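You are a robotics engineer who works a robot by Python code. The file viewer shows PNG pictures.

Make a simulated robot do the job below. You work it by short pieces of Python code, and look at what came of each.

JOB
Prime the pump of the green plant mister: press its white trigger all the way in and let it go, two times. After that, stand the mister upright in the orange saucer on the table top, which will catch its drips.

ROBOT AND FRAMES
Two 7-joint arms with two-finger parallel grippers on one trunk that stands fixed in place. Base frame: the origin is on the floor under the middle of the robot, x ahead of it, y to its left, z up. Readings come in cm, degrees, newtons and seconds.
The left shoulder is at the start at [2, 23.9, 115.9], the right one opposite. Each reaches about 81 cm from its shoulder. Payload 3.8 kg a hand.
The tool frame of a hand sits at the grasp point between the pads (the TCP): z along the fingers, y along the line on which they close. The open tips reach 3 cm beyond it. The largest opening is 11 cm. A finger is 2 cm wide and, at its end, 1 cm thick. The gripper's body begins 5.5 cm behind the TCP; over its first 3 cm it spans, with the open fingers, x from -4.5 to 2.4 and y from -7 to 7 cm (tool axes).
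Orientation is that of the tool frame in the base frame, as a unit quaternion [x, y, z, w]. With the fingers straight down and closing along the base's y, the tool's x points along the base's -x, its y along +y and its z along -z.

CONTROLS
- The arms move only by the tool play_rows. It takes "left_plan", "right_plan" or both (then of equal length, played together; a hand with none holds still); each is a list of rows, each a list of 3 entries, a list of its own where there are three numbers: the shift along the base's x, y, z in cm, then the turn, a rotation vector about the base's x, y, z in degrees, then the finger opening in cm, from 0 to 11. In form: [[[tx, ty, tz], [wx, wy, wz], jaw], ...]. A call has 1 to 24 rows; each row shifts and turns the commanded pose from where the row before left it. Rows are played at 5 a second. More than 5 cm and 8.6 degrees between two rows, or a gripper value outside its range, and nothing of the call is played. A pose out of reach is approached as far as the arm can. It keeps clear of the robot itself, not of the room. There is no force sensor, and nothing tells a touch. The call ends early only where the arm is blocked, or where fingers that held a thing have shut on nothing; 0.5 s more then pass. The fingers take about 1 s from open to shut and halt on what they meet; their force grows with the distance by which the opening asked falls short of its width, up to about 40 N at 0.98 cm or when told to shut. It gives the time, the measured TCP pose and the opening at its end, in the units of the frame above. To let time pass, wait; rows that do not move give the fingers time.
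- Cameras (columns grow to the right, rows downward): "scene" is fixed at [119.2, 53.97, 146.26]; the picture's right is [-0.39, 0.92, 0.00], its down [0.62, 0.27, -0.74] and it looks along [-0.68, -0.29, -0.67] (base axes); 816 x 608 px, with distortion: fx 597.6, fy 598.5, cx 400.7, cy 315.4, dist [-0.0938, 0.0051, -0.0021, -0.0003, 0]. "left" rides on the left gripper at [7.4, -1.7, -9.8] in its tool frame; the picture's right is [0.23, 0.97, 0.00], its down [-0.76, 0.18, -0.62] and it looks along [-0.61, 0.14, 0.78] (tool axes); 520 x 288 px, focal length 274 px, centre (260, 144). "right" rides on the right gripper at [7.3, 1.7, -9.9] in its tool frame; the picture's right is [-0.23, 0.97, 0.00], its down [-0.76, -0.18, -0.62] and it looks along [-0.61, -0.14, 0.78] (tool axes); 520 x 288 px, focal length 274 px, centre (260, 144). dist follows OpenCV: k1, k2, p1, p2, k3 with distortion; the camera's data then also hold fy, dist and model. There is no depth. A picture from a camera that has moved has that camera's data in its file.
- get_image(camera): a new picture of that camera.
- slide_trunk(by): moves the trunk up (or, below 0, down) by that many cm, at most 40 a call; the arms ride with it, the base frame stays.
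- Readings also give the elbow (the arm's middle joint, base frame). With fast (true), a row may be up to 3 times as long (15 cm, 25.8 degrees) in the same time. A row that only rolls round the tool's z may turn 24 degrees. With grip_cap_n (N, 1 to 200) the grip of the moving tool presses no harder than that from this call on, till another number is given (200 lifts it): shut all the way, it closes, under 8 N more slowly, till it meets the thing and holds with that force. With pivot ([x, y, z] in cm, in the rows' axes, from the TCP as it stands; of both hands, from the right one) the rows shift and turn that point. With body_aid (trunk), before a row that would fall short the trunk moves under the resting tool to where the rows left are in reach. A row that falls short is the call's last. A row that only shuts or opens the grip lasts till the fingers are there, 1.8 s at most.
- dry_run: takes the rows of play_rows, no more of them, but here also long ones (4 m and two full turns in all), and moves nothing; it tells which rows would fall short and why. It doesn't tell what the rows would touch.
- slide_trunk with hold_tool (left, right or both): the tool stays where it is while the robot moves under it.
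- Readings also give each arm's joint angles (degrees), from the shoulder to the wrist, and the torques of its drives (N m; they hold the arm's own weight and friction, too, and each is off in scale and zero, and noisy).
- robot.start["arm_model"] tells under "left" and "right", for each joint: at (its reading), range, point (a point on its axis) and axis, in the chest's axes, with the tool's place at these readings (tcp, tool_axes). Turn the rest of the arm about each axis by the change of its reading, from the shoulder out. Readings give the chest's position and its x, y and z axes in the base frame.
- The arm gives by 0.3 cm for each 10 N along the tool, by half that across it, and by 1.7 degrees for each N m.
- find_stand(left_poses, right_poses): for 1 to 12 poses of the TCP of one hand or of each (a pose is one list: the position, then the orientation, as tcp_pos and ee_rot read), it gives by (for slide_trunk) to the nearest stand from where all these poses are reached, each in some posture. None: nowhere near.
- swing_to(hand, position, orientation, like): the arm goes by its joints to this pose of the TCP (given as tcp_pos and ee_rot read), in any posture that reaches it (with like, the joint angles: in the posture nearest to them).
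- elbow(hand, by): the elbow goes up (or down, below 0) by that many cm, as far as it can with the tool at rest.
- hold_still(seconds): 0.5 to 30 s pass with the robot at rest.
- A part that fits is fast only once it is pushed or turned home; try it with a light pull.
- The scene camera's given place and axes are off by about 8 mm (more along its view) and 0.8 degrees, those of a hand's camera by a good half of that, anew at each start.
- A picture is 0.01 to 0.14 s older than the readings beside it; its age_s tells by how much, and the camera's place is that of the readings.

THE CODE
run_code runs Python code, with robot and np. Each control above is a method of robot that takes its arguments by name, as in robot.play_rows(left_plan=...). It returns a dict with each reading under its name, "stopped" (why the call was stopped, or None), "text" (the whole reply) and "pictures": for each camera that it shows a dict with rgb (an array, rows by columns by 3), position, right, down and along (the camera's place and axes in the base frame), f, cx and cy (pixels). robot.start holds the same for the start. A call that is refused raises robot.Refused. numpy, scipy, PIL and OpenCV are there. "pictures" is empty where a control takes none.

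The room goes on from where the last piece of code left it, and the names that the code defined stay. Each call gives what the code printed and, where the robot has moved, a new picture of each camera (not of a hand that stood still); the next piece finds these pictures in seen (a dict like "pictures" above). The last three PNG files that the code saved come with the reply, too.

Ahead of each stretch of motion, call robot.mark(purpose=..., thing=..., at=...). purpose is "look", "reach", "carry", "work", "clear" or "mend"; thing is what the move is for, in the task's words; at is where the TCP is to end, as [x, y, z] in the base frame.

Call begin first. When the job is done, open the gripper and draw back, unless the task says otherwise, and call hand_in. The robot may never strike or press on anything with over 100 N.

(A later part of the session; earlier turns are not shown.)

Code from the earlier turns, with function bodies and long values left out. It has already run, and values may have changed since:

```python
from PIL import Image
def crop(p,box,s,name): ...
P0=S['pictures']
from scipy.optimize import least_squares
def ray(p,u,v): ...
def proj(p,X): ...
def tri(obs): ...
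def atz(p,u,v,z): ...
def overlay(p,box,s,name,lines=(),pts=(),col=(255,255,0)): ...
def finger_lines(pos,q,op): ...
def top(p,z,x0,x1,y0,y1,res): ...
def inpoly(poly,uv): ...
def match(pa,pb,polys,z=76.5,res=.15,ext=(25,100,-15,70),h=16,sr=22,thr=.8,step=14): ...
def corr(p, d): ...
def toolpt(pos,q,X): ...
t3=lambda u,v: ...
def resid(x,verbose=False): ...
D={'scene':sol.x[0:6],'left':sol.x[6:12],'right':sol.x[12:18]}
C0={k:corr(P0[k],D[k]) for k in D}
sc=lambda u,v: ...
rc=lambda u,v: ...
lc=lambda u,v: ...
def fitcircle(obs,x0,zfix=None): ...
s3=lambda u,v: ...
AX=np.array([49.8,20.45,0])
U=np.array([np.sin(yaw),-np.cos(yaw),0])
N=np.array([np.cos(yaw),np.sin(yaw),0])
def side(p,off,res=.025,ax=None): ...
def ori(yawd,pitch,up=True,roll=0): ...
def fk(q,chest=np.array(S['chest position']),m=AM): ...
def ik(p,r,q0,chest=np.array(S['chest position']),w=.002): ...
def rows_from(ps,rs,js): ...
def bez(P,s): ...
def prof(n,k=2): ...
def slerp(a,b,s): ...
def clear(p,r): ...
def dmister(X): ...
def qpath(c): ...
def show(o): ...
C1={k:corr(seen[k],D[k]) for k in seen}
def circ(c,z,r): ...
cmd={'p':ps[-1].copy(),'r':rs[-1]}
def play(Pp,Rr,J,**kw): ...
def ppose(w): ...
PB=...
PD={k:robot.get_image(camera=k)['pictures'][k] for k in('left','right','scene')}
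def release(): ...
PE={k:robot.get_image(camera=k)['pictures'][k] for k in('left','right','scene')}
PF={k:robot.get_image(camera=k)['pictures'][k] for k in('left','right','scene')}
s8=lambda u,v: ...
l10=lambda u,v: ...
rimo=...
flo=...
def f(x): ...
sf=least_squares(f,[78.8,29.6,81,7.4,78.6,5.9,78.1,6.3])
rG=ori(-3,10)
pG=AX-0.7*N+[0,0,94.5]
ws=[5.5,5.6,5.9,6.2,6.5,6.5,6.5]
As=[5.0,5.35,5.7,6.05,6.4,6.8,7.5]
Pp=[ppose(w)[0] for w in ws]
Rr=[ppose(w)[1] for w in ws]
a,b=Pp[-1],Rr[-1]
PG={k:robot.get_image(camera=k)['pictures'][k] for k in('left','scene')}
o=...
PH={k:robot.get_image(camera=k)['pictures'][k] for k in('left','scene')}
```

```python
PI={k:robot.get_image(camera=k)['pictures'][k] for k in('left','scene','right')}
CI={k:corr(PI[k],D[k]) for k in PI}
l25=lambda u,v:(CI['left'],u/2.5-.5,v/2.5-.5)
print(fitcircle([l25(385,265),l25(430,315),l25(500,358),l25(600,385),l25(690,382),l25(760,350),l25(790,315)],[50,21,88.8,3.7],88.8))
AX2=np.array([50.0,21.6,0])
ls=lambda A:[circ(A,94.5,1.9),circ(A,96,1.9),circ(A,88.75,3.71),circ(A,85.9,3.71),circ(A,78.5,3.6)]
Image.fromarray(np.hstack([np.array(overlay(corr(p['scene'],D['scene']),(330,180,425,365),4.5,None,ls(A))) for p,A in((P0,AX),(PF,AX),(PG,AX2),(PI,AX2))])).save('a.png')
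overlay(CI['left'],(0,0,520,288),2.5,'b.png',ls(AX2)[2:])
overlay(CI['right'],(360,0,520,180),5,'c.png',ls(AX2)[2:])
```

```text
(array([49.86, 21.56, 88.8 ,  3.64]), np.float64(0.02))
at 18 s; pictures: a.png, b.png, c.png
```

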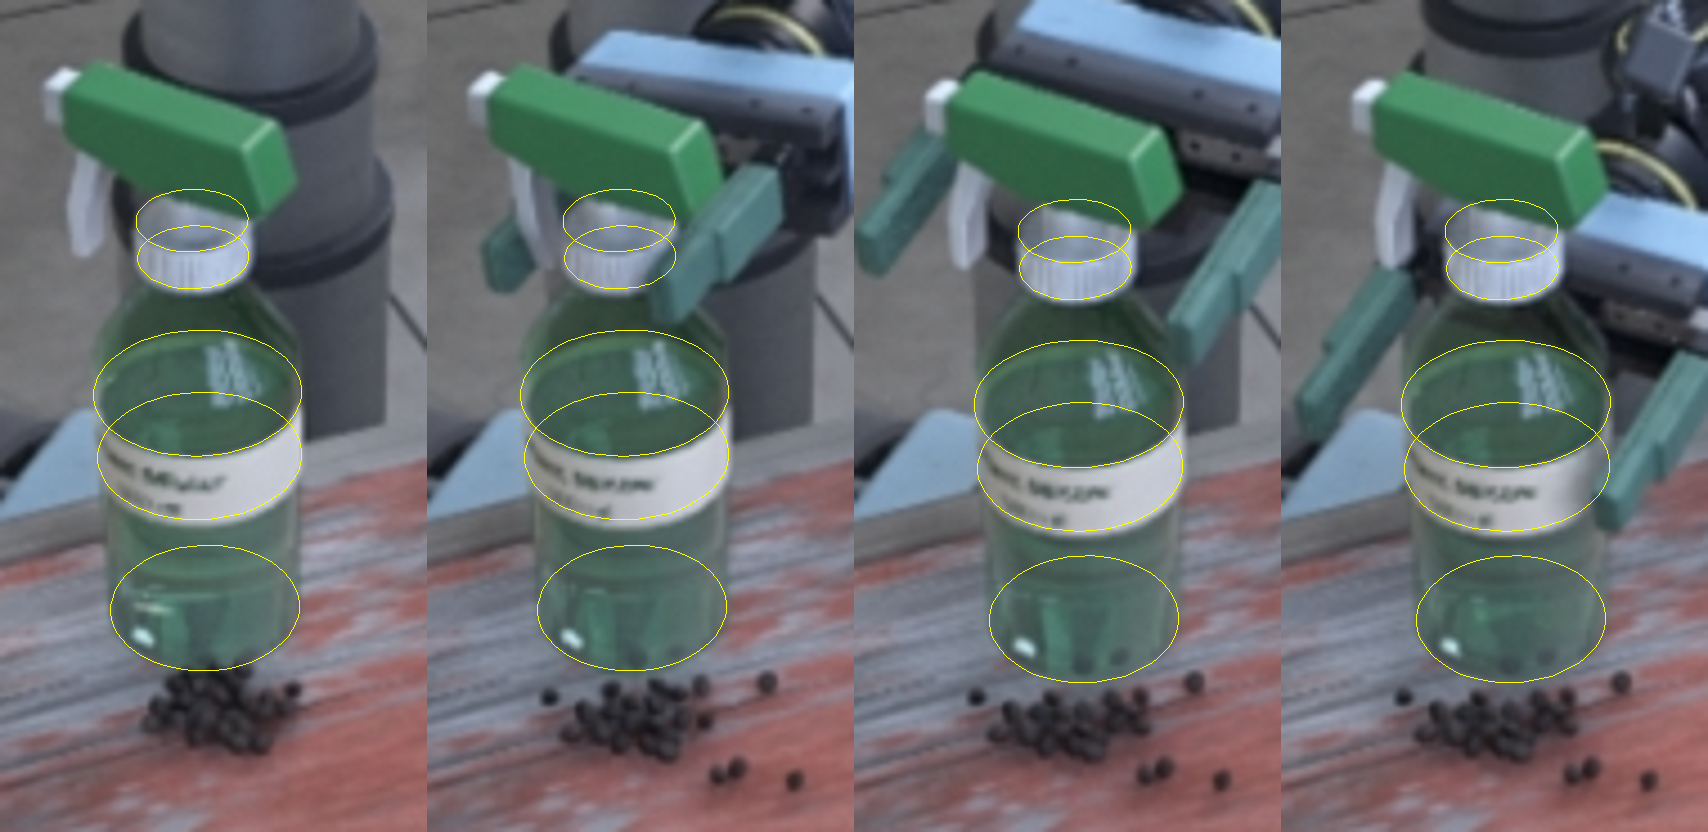

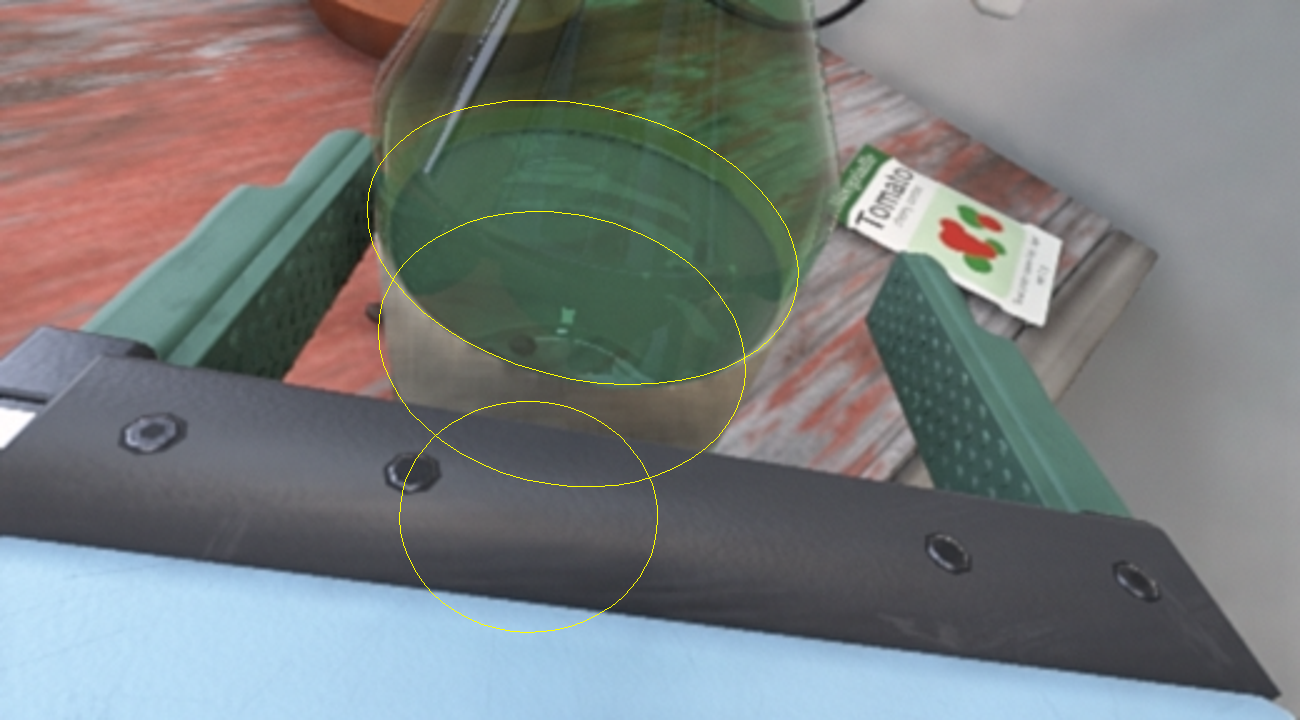

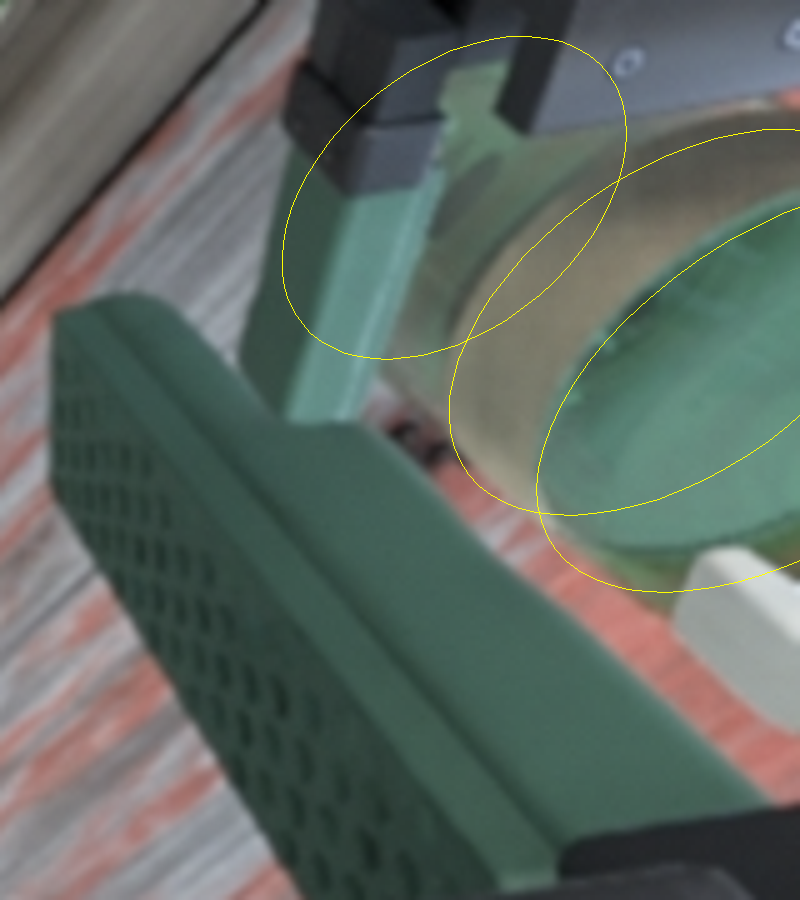

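```python
AX2=np.array([49.9,21.6,0]);cmd['p']=np.array(o['left_tcp_pos']);zg=cmd['p'][2]
pG2=AX2-0.7*N+[0,0,zg]
SA=np.array([78.9,29.62,0]);rS=ori(4,10);NS=np.array([np.cos(np.radians(4)),np.sin(np.radians(4)),0])
pS=SA-0.7*NS+[0,0,zg]
# even steps along a rounded arch
ctrl=[pG2,pG2+[0,0,7],pG2+[2,.6,8],pS+[-2,-.6,7],pS+[0,0,8],pS+[0,0,1.9]]
dense=np.array([bez(ctrl,t) for t in np.linspace(0,1,400)]);L=np.r_[0,np.cumsum(np.linalg.norm(np.diff(dense,axis=0),axis=1))]
t=np.linspace(0,1,23)[1:];sm=t*t*(3-2*t)
PP=[np.array([np.interp(s_*L[-1],L,dense[:,i]) for i in range(3)]) for s_ in sm]
RR=[slerp(rG,rS,np.clip((p[0]-pG2[0])/(pS[0]-pG2[0]),0,1)) for p in PP]
for p in PP: print(p,(p[2]-zg).round(1),np.linalg.norm((p-pS)[:2]).round(1))
dr=robot.dry_run(left_plan=rows_from([cmd['p'],pG2]+PP+[pS+[0,0,.3]],[rG,rG]+RR+[rS],[11]*30))['text'];print(dr)
if dr=='every row is in reach':
    robot.mark(purpose='reach',thing="the green plant mister's body",at=pG2.tolist())
    o=play([cmd['p']+(pG2-cmd['p'])*.6,pG2,pG2,pG2],[rG]*4,[10.4,9.4,8.3,0],grip_cap_n=25);oG=o
    PJ={k:robot.get_image(camera=k)['pictures'][k] for k in('left','scene')}
    if o['stopped'] is None and 6.7<o['left_opening']<7.7:
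        robot.mark(purpose='carry',thing='the green plant mister, to the orange saucer',at=(pS+[0,0,.6]).tolist())
        o=play(PP,RR,[0]*len(PP));oH=o
        PK={k:robot.get_image(camera=k)['pictures'][k] for k in('left','scene')}
        Image.fromarray(np.vstack([np.array(overlay(p['left'],(0,0,520,220),2,None)) for p in(PJ,PK)])).save('a.png')
        dz=o['left_tcp_pos'][2]-oG['left_tcp_pos'][2]
        overlay(corr(PK['scene'],D['scene']),(270,290,420,520),4,'b.png',[np.array(l)+[0,0,dz] for l in ls(SA)])
```

```text
[49.2  21.64 87.48] 0.2 30.1
[49.22 21.64 88.12] 0.9 30.0
[49.31 21.67 89.12] 1.9 30.0
[49.66 21.77 90.4 ] 3.1 29.6
[50.59 22.02 91.7 ] 4.4 28.6
[52.12 22.44 92.69] 5.4 27.0
[54.02 22.97 93.34] 6.1 25.1
[56.15 23.55 93.78] 6.5 22.9
[58.43 24.17 94.07] 6.8 20.5
[60.79 24.81 94.25] 7.0 18.1
[63.2  25.47 94.34] 7.1 15.6
[65.61 26.12 94.36] 7.1 13.1
[67.98 26.77 94.31] 7.1 10.6
[70.27 27.39 94.19] 6.9 8.2
[72.43 27.98 93.98] 6.7 6.0
[74.41 28.52 93.63] 6.4 3.9
[76.14 29.   93.08] 5.8 2.1
[77.43 29.36 92.18] 4.9 0.8
[78.03 29.52 91.01] 3.7 0.2
[78.18 29.56 90.02] 2.8 0.0
[78.2  29.57 89.38] 2.1 0.0
[78.2  29.57 89.16] 1.9 0.0
every row is in reach
None 20.7 [49.21, 21.59, 87.07] [0.765, -0.019, 0.643, 0.018] 7.37 
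 q [79.9, 53.8, -116.3, 125.3, -23.0, -72.8, -68.1] 
 tq [10.1, 0.77, 5.09, 1.28, -0.67, -0.19, 0.04] elbow [22.65, 48.43, 103.28] chest [0.08, -0.05, 108.35]
None 25.6 [78.21, 29.56, 88.87] [0.766, 0.027, 0.642, -0.022] 7.37 
 q [79.0, 24.0, -103.8, 42.4, -14.0, -23.6, -63.3] 
 tq [23.07, 1.28, 5.23, -1.55, -0.66, -0.94, -0.07] elbow [31.94, 34.49, 101.95] chest [0.08, -0.01, 108.52]
at 26 s; pictures: scene, left, a.png, b.png
```

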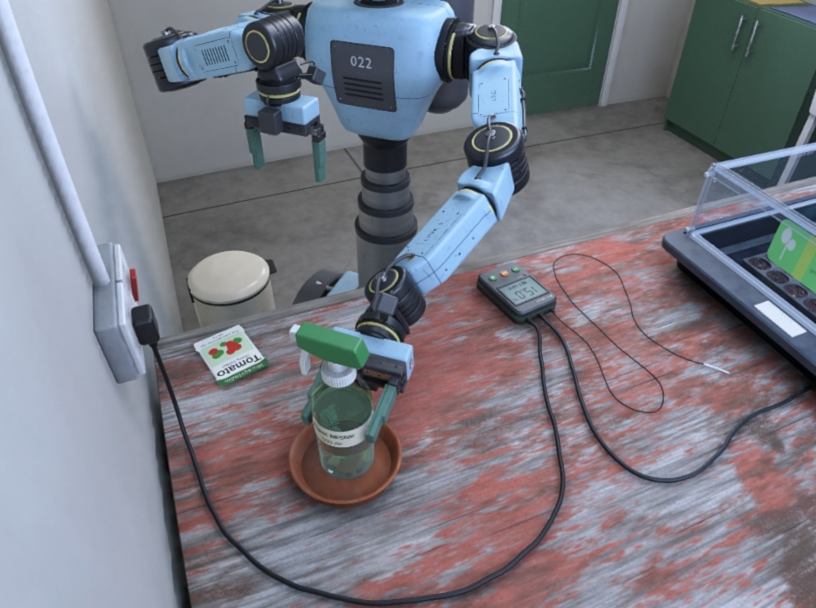

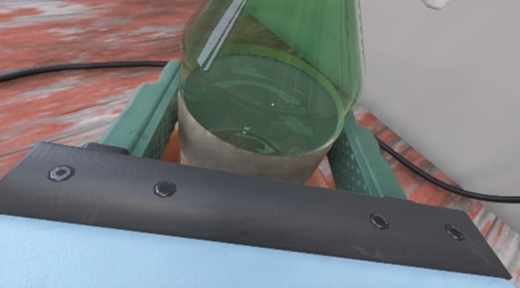

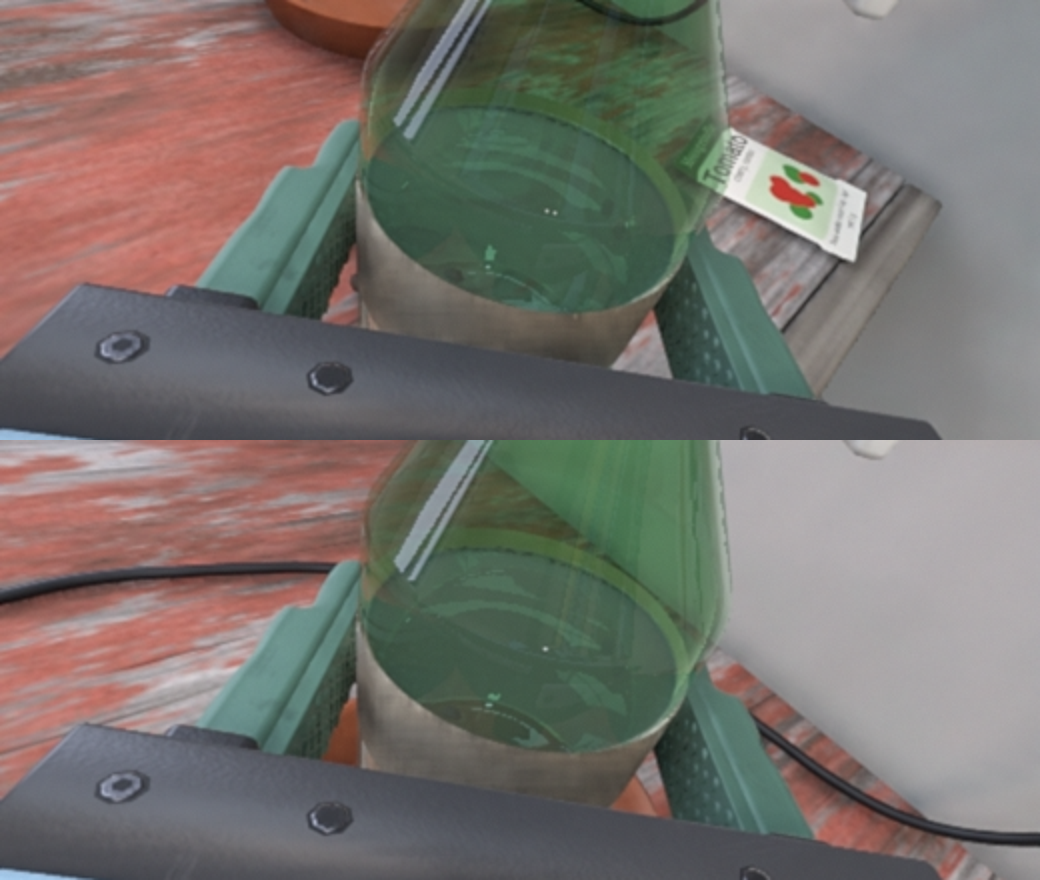

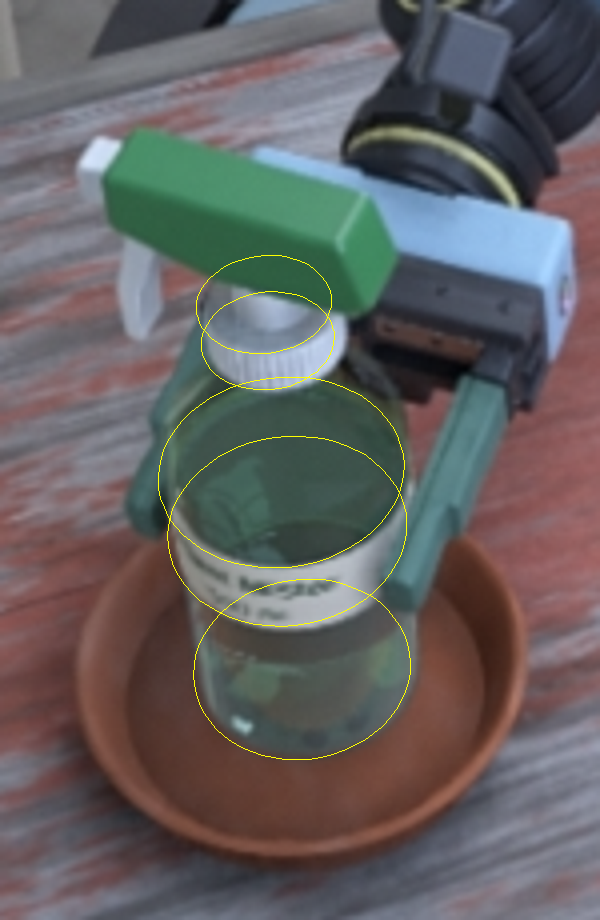

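```python
ims=[robot.get_image(camera='scene')['pictures']['scene'] for _ in range(4)]
av=dict(ims[0]);av['rgb']=np.mean([i['rgb'] for i in ims],0).astype(np.uint8)
def enh(im):
    a=np.array(im).astype(float);return np.clip((a-30)*1.9,0,255).astype(np.uint8)
Image.fromarray(enh(overlay(av,(305,430,390,495),10,None))).save('a.png')
Image.fromarray(np.vstack([np.hstack([enh(overlay(p,(345,300,425,365),7,None)) for p in row]) for row in((P0['scene'],PE['scene']),(PJ['scene'],av))])).save('b.png')
```

```text
at 26 s; pictures: a.png, b.png
```

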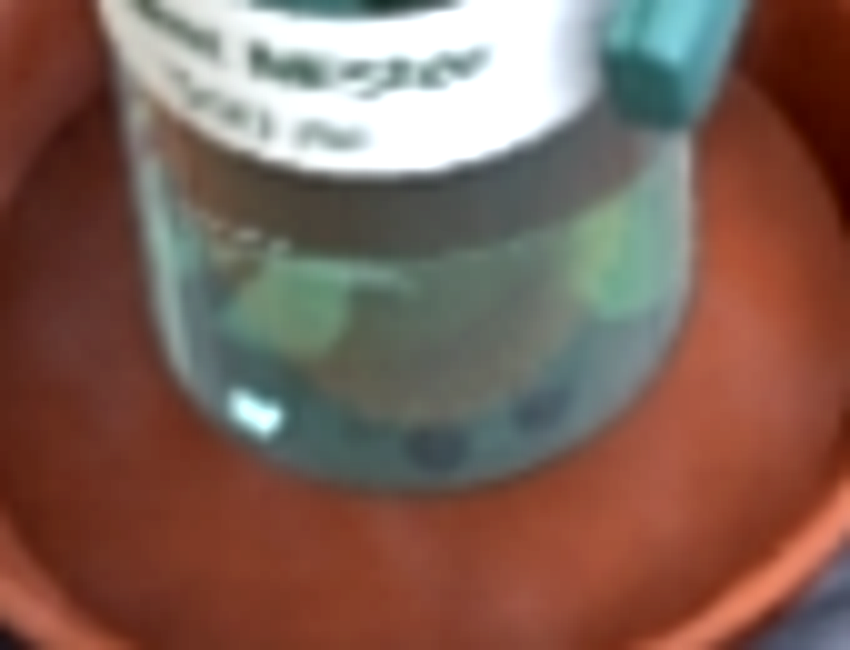

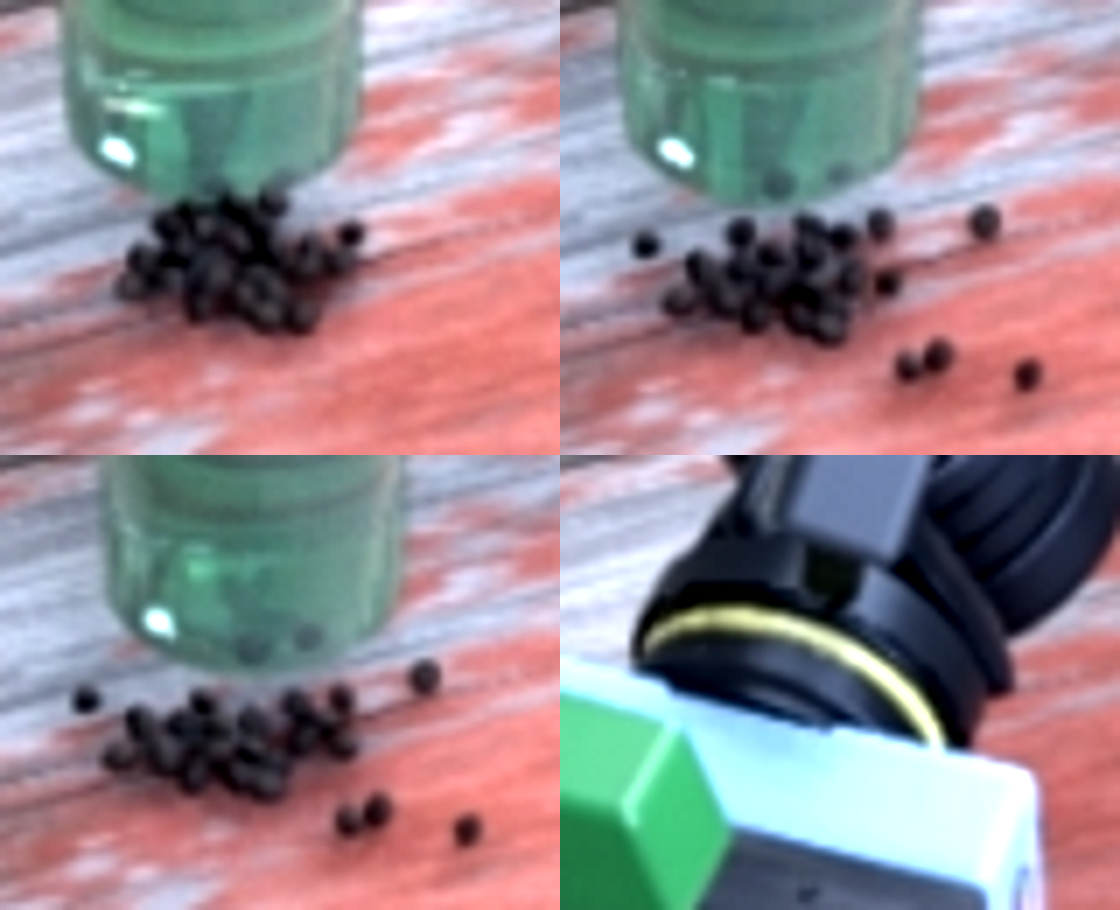

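```python
a=cmd['p'].copy()
o=play([a+np.array([0,-.1,-1.35])*t for t in(.35,.65,.87,1)],[rS]*4,[0]*4)
PL={k:robot.get_image(camera=k)['pictures'][k] for k in('left','scene')}
Image.fromarray(np.hstack([np.array(overlay(p['scene'],(270,290,420,520),4,None)) for p in(PK,PL)])).save('b.png')
```

```text
None 26.6 [78.36, 29.51, 87.89] [0.765, 0.029, 0.643, -0.022] 7.37 
 q [77.4, 22.8, -102.5, 39.9, -17.4, -22.9, -60.9] 
 tq [16.97, 1.08, 3.52, -0.4, -0.35, -0.34, 0.03] elbow [32.07, 33.78, 101.37] chest [0.05, -0.02, 108.52]
at 27 s; pictures: scene, left, b.png
```

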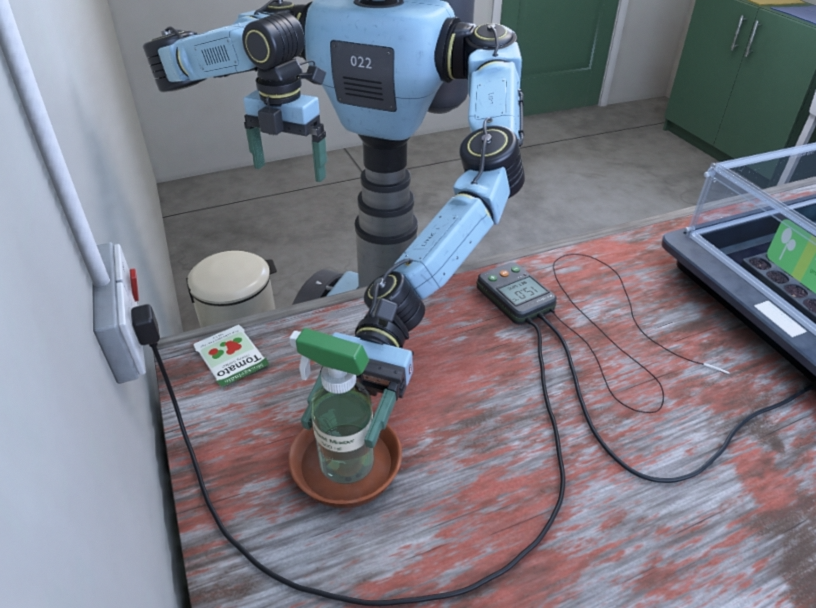

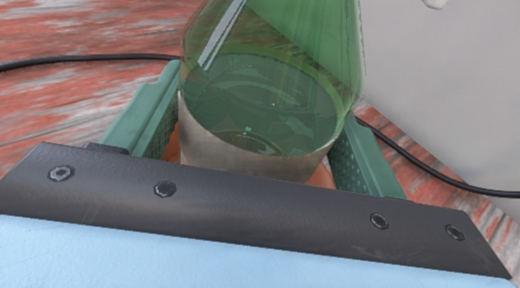

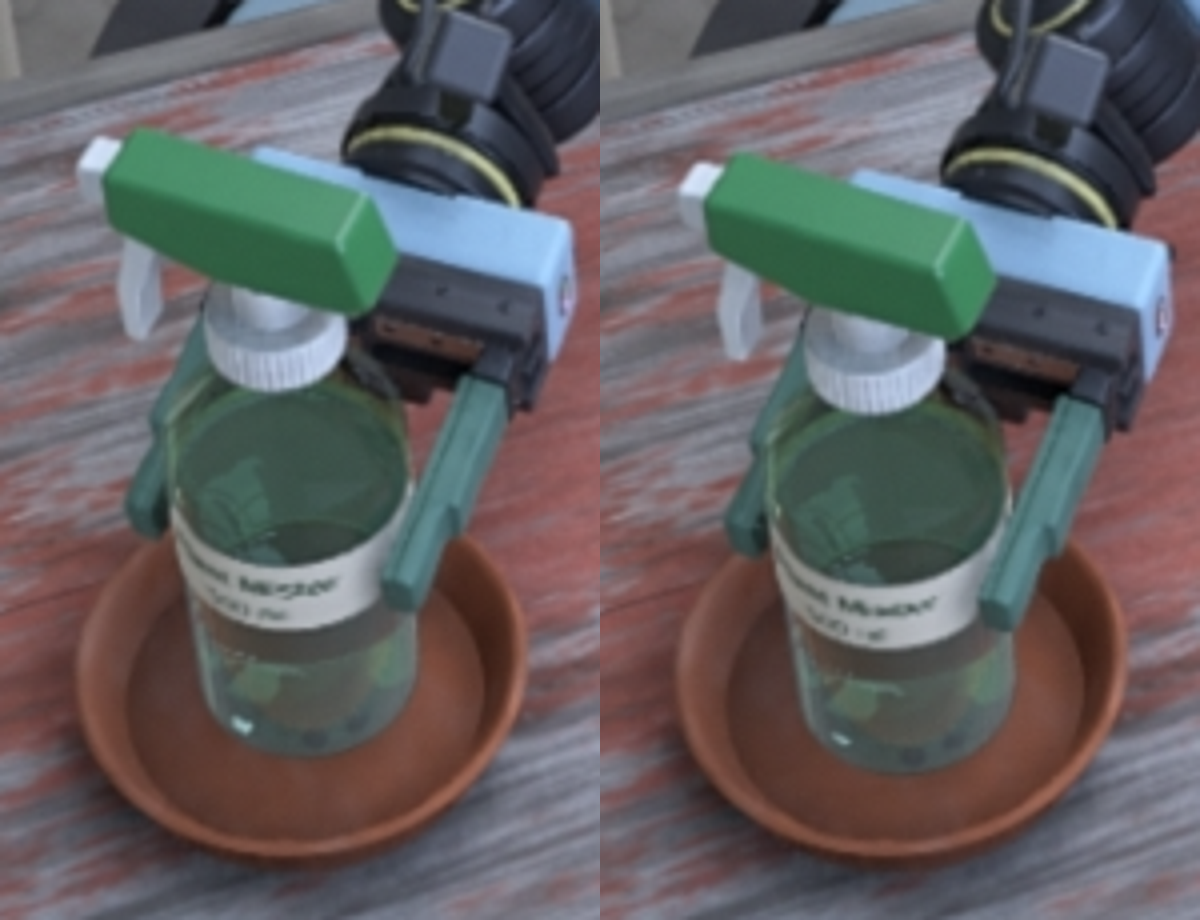

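```python
a=cmd['p'].copy();end=a-15*NS+[0,0,5]
robot.mark(purpose='clear',thing='the green plant mister',at=end.tolist())
s=prof(7,2)[1:]
o=play([a]+[bez([a,a-9*NS+[0,0,1.2],end],t) for t in s],[rS]*8,[11]*8)
PM={k:robot.get_image(camera=k)['pictures'][k] for k in('left','scene')}
Image.fromarray(np.hstack([np.array(overlay(corr(PM['scene'],D['scene']),(270,290,420,520),4,None,[np.array(l)+[0.15,0.15,.7] for l in ls(SA)])),np.array(overlay(P0['scene'],(270,290,420,520),4,None))])).save('a.png')
Image.fromarray(np.clip(np.abs(PM['scene']['rgb'].astype(int)-P0['scene']['rgb'])*3,0,255).astype(np.uint8)).save('b.png')
```

```text
None 29.0 [63.26, 28.45, 92.56] [0.765, 0.029, 0.643, -0.023] 10.97 
 q [86.0, 50.5, -107.1, 99.8, -8.1, -53.7, -73.0] 
 tq [14.64, 0.01, 6.92, -0.39, -0.93, -0.3, 0.05] elbow [24.67, 46.86, 105.83] chest [-0.12, -0.05, 108.29]
at 29 s; pictures: scene, left, a.png, b.png
```

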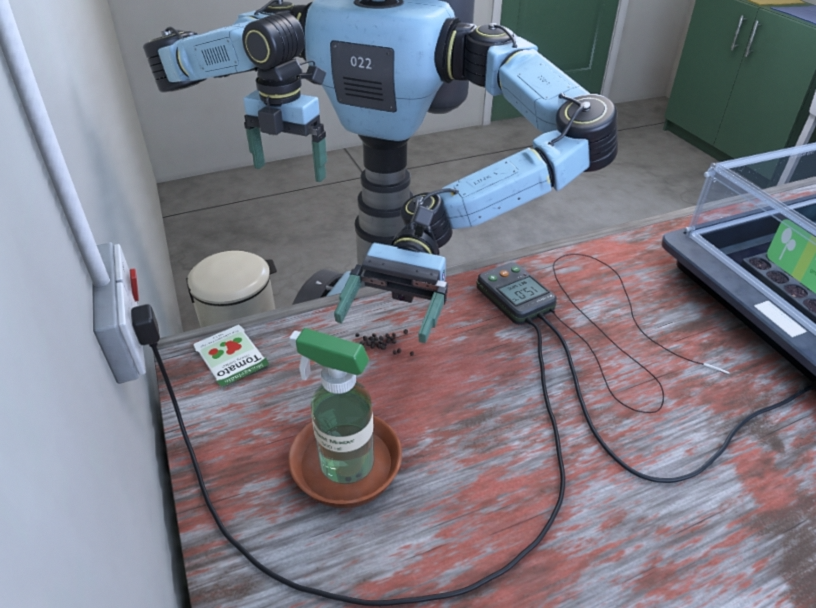

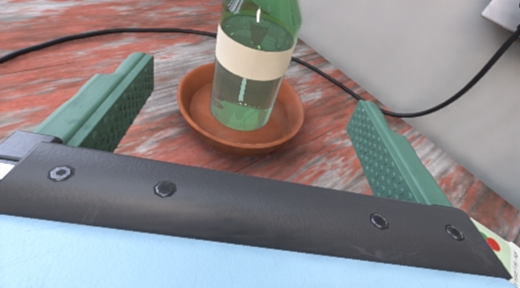

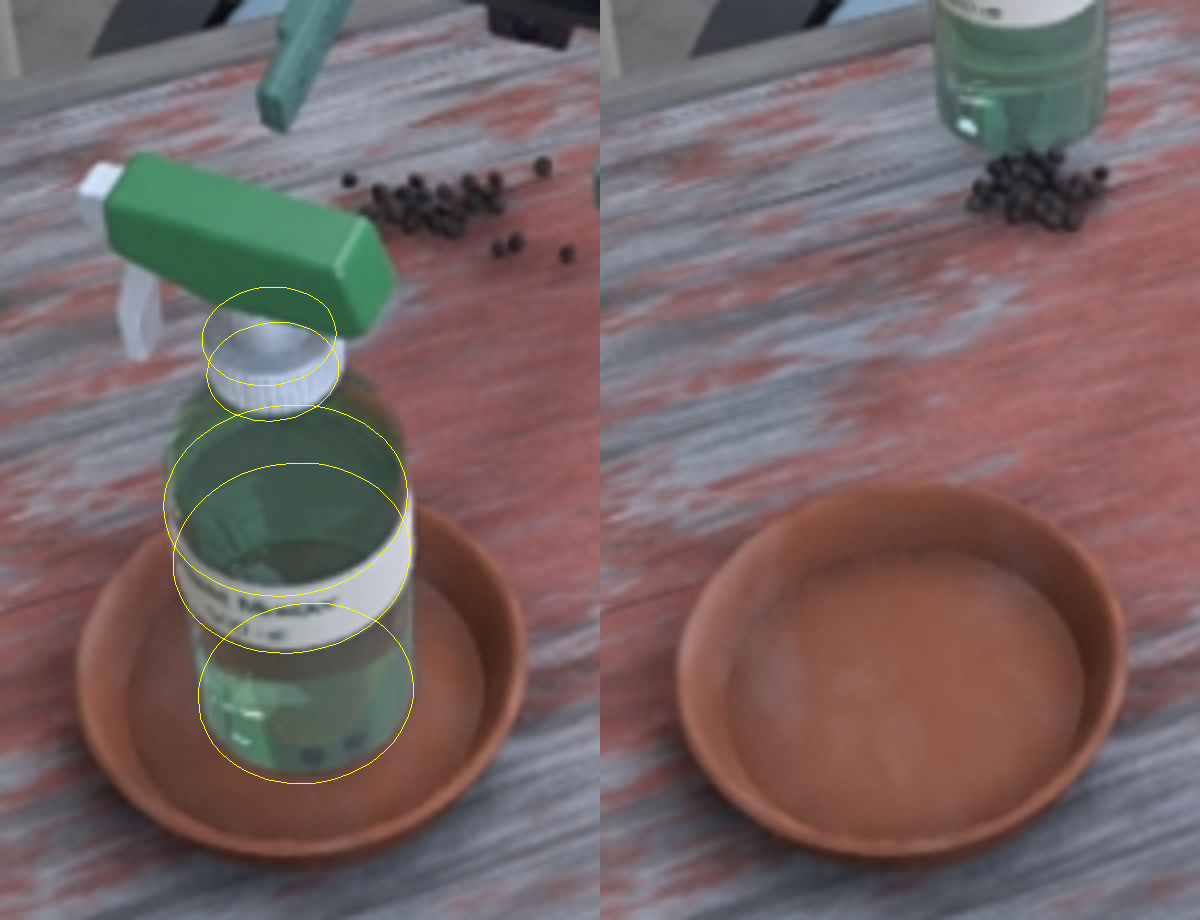

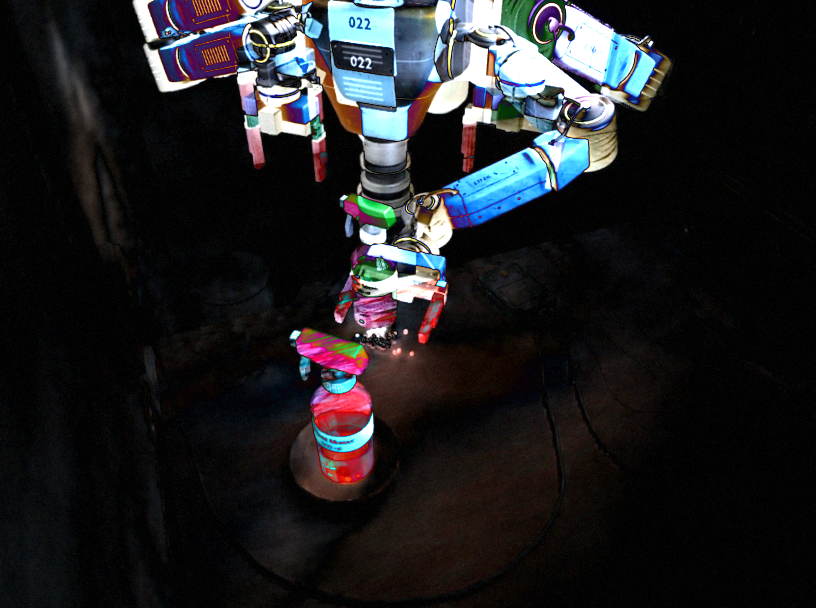

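Request:
hand_in()

```text
Handed in.
```

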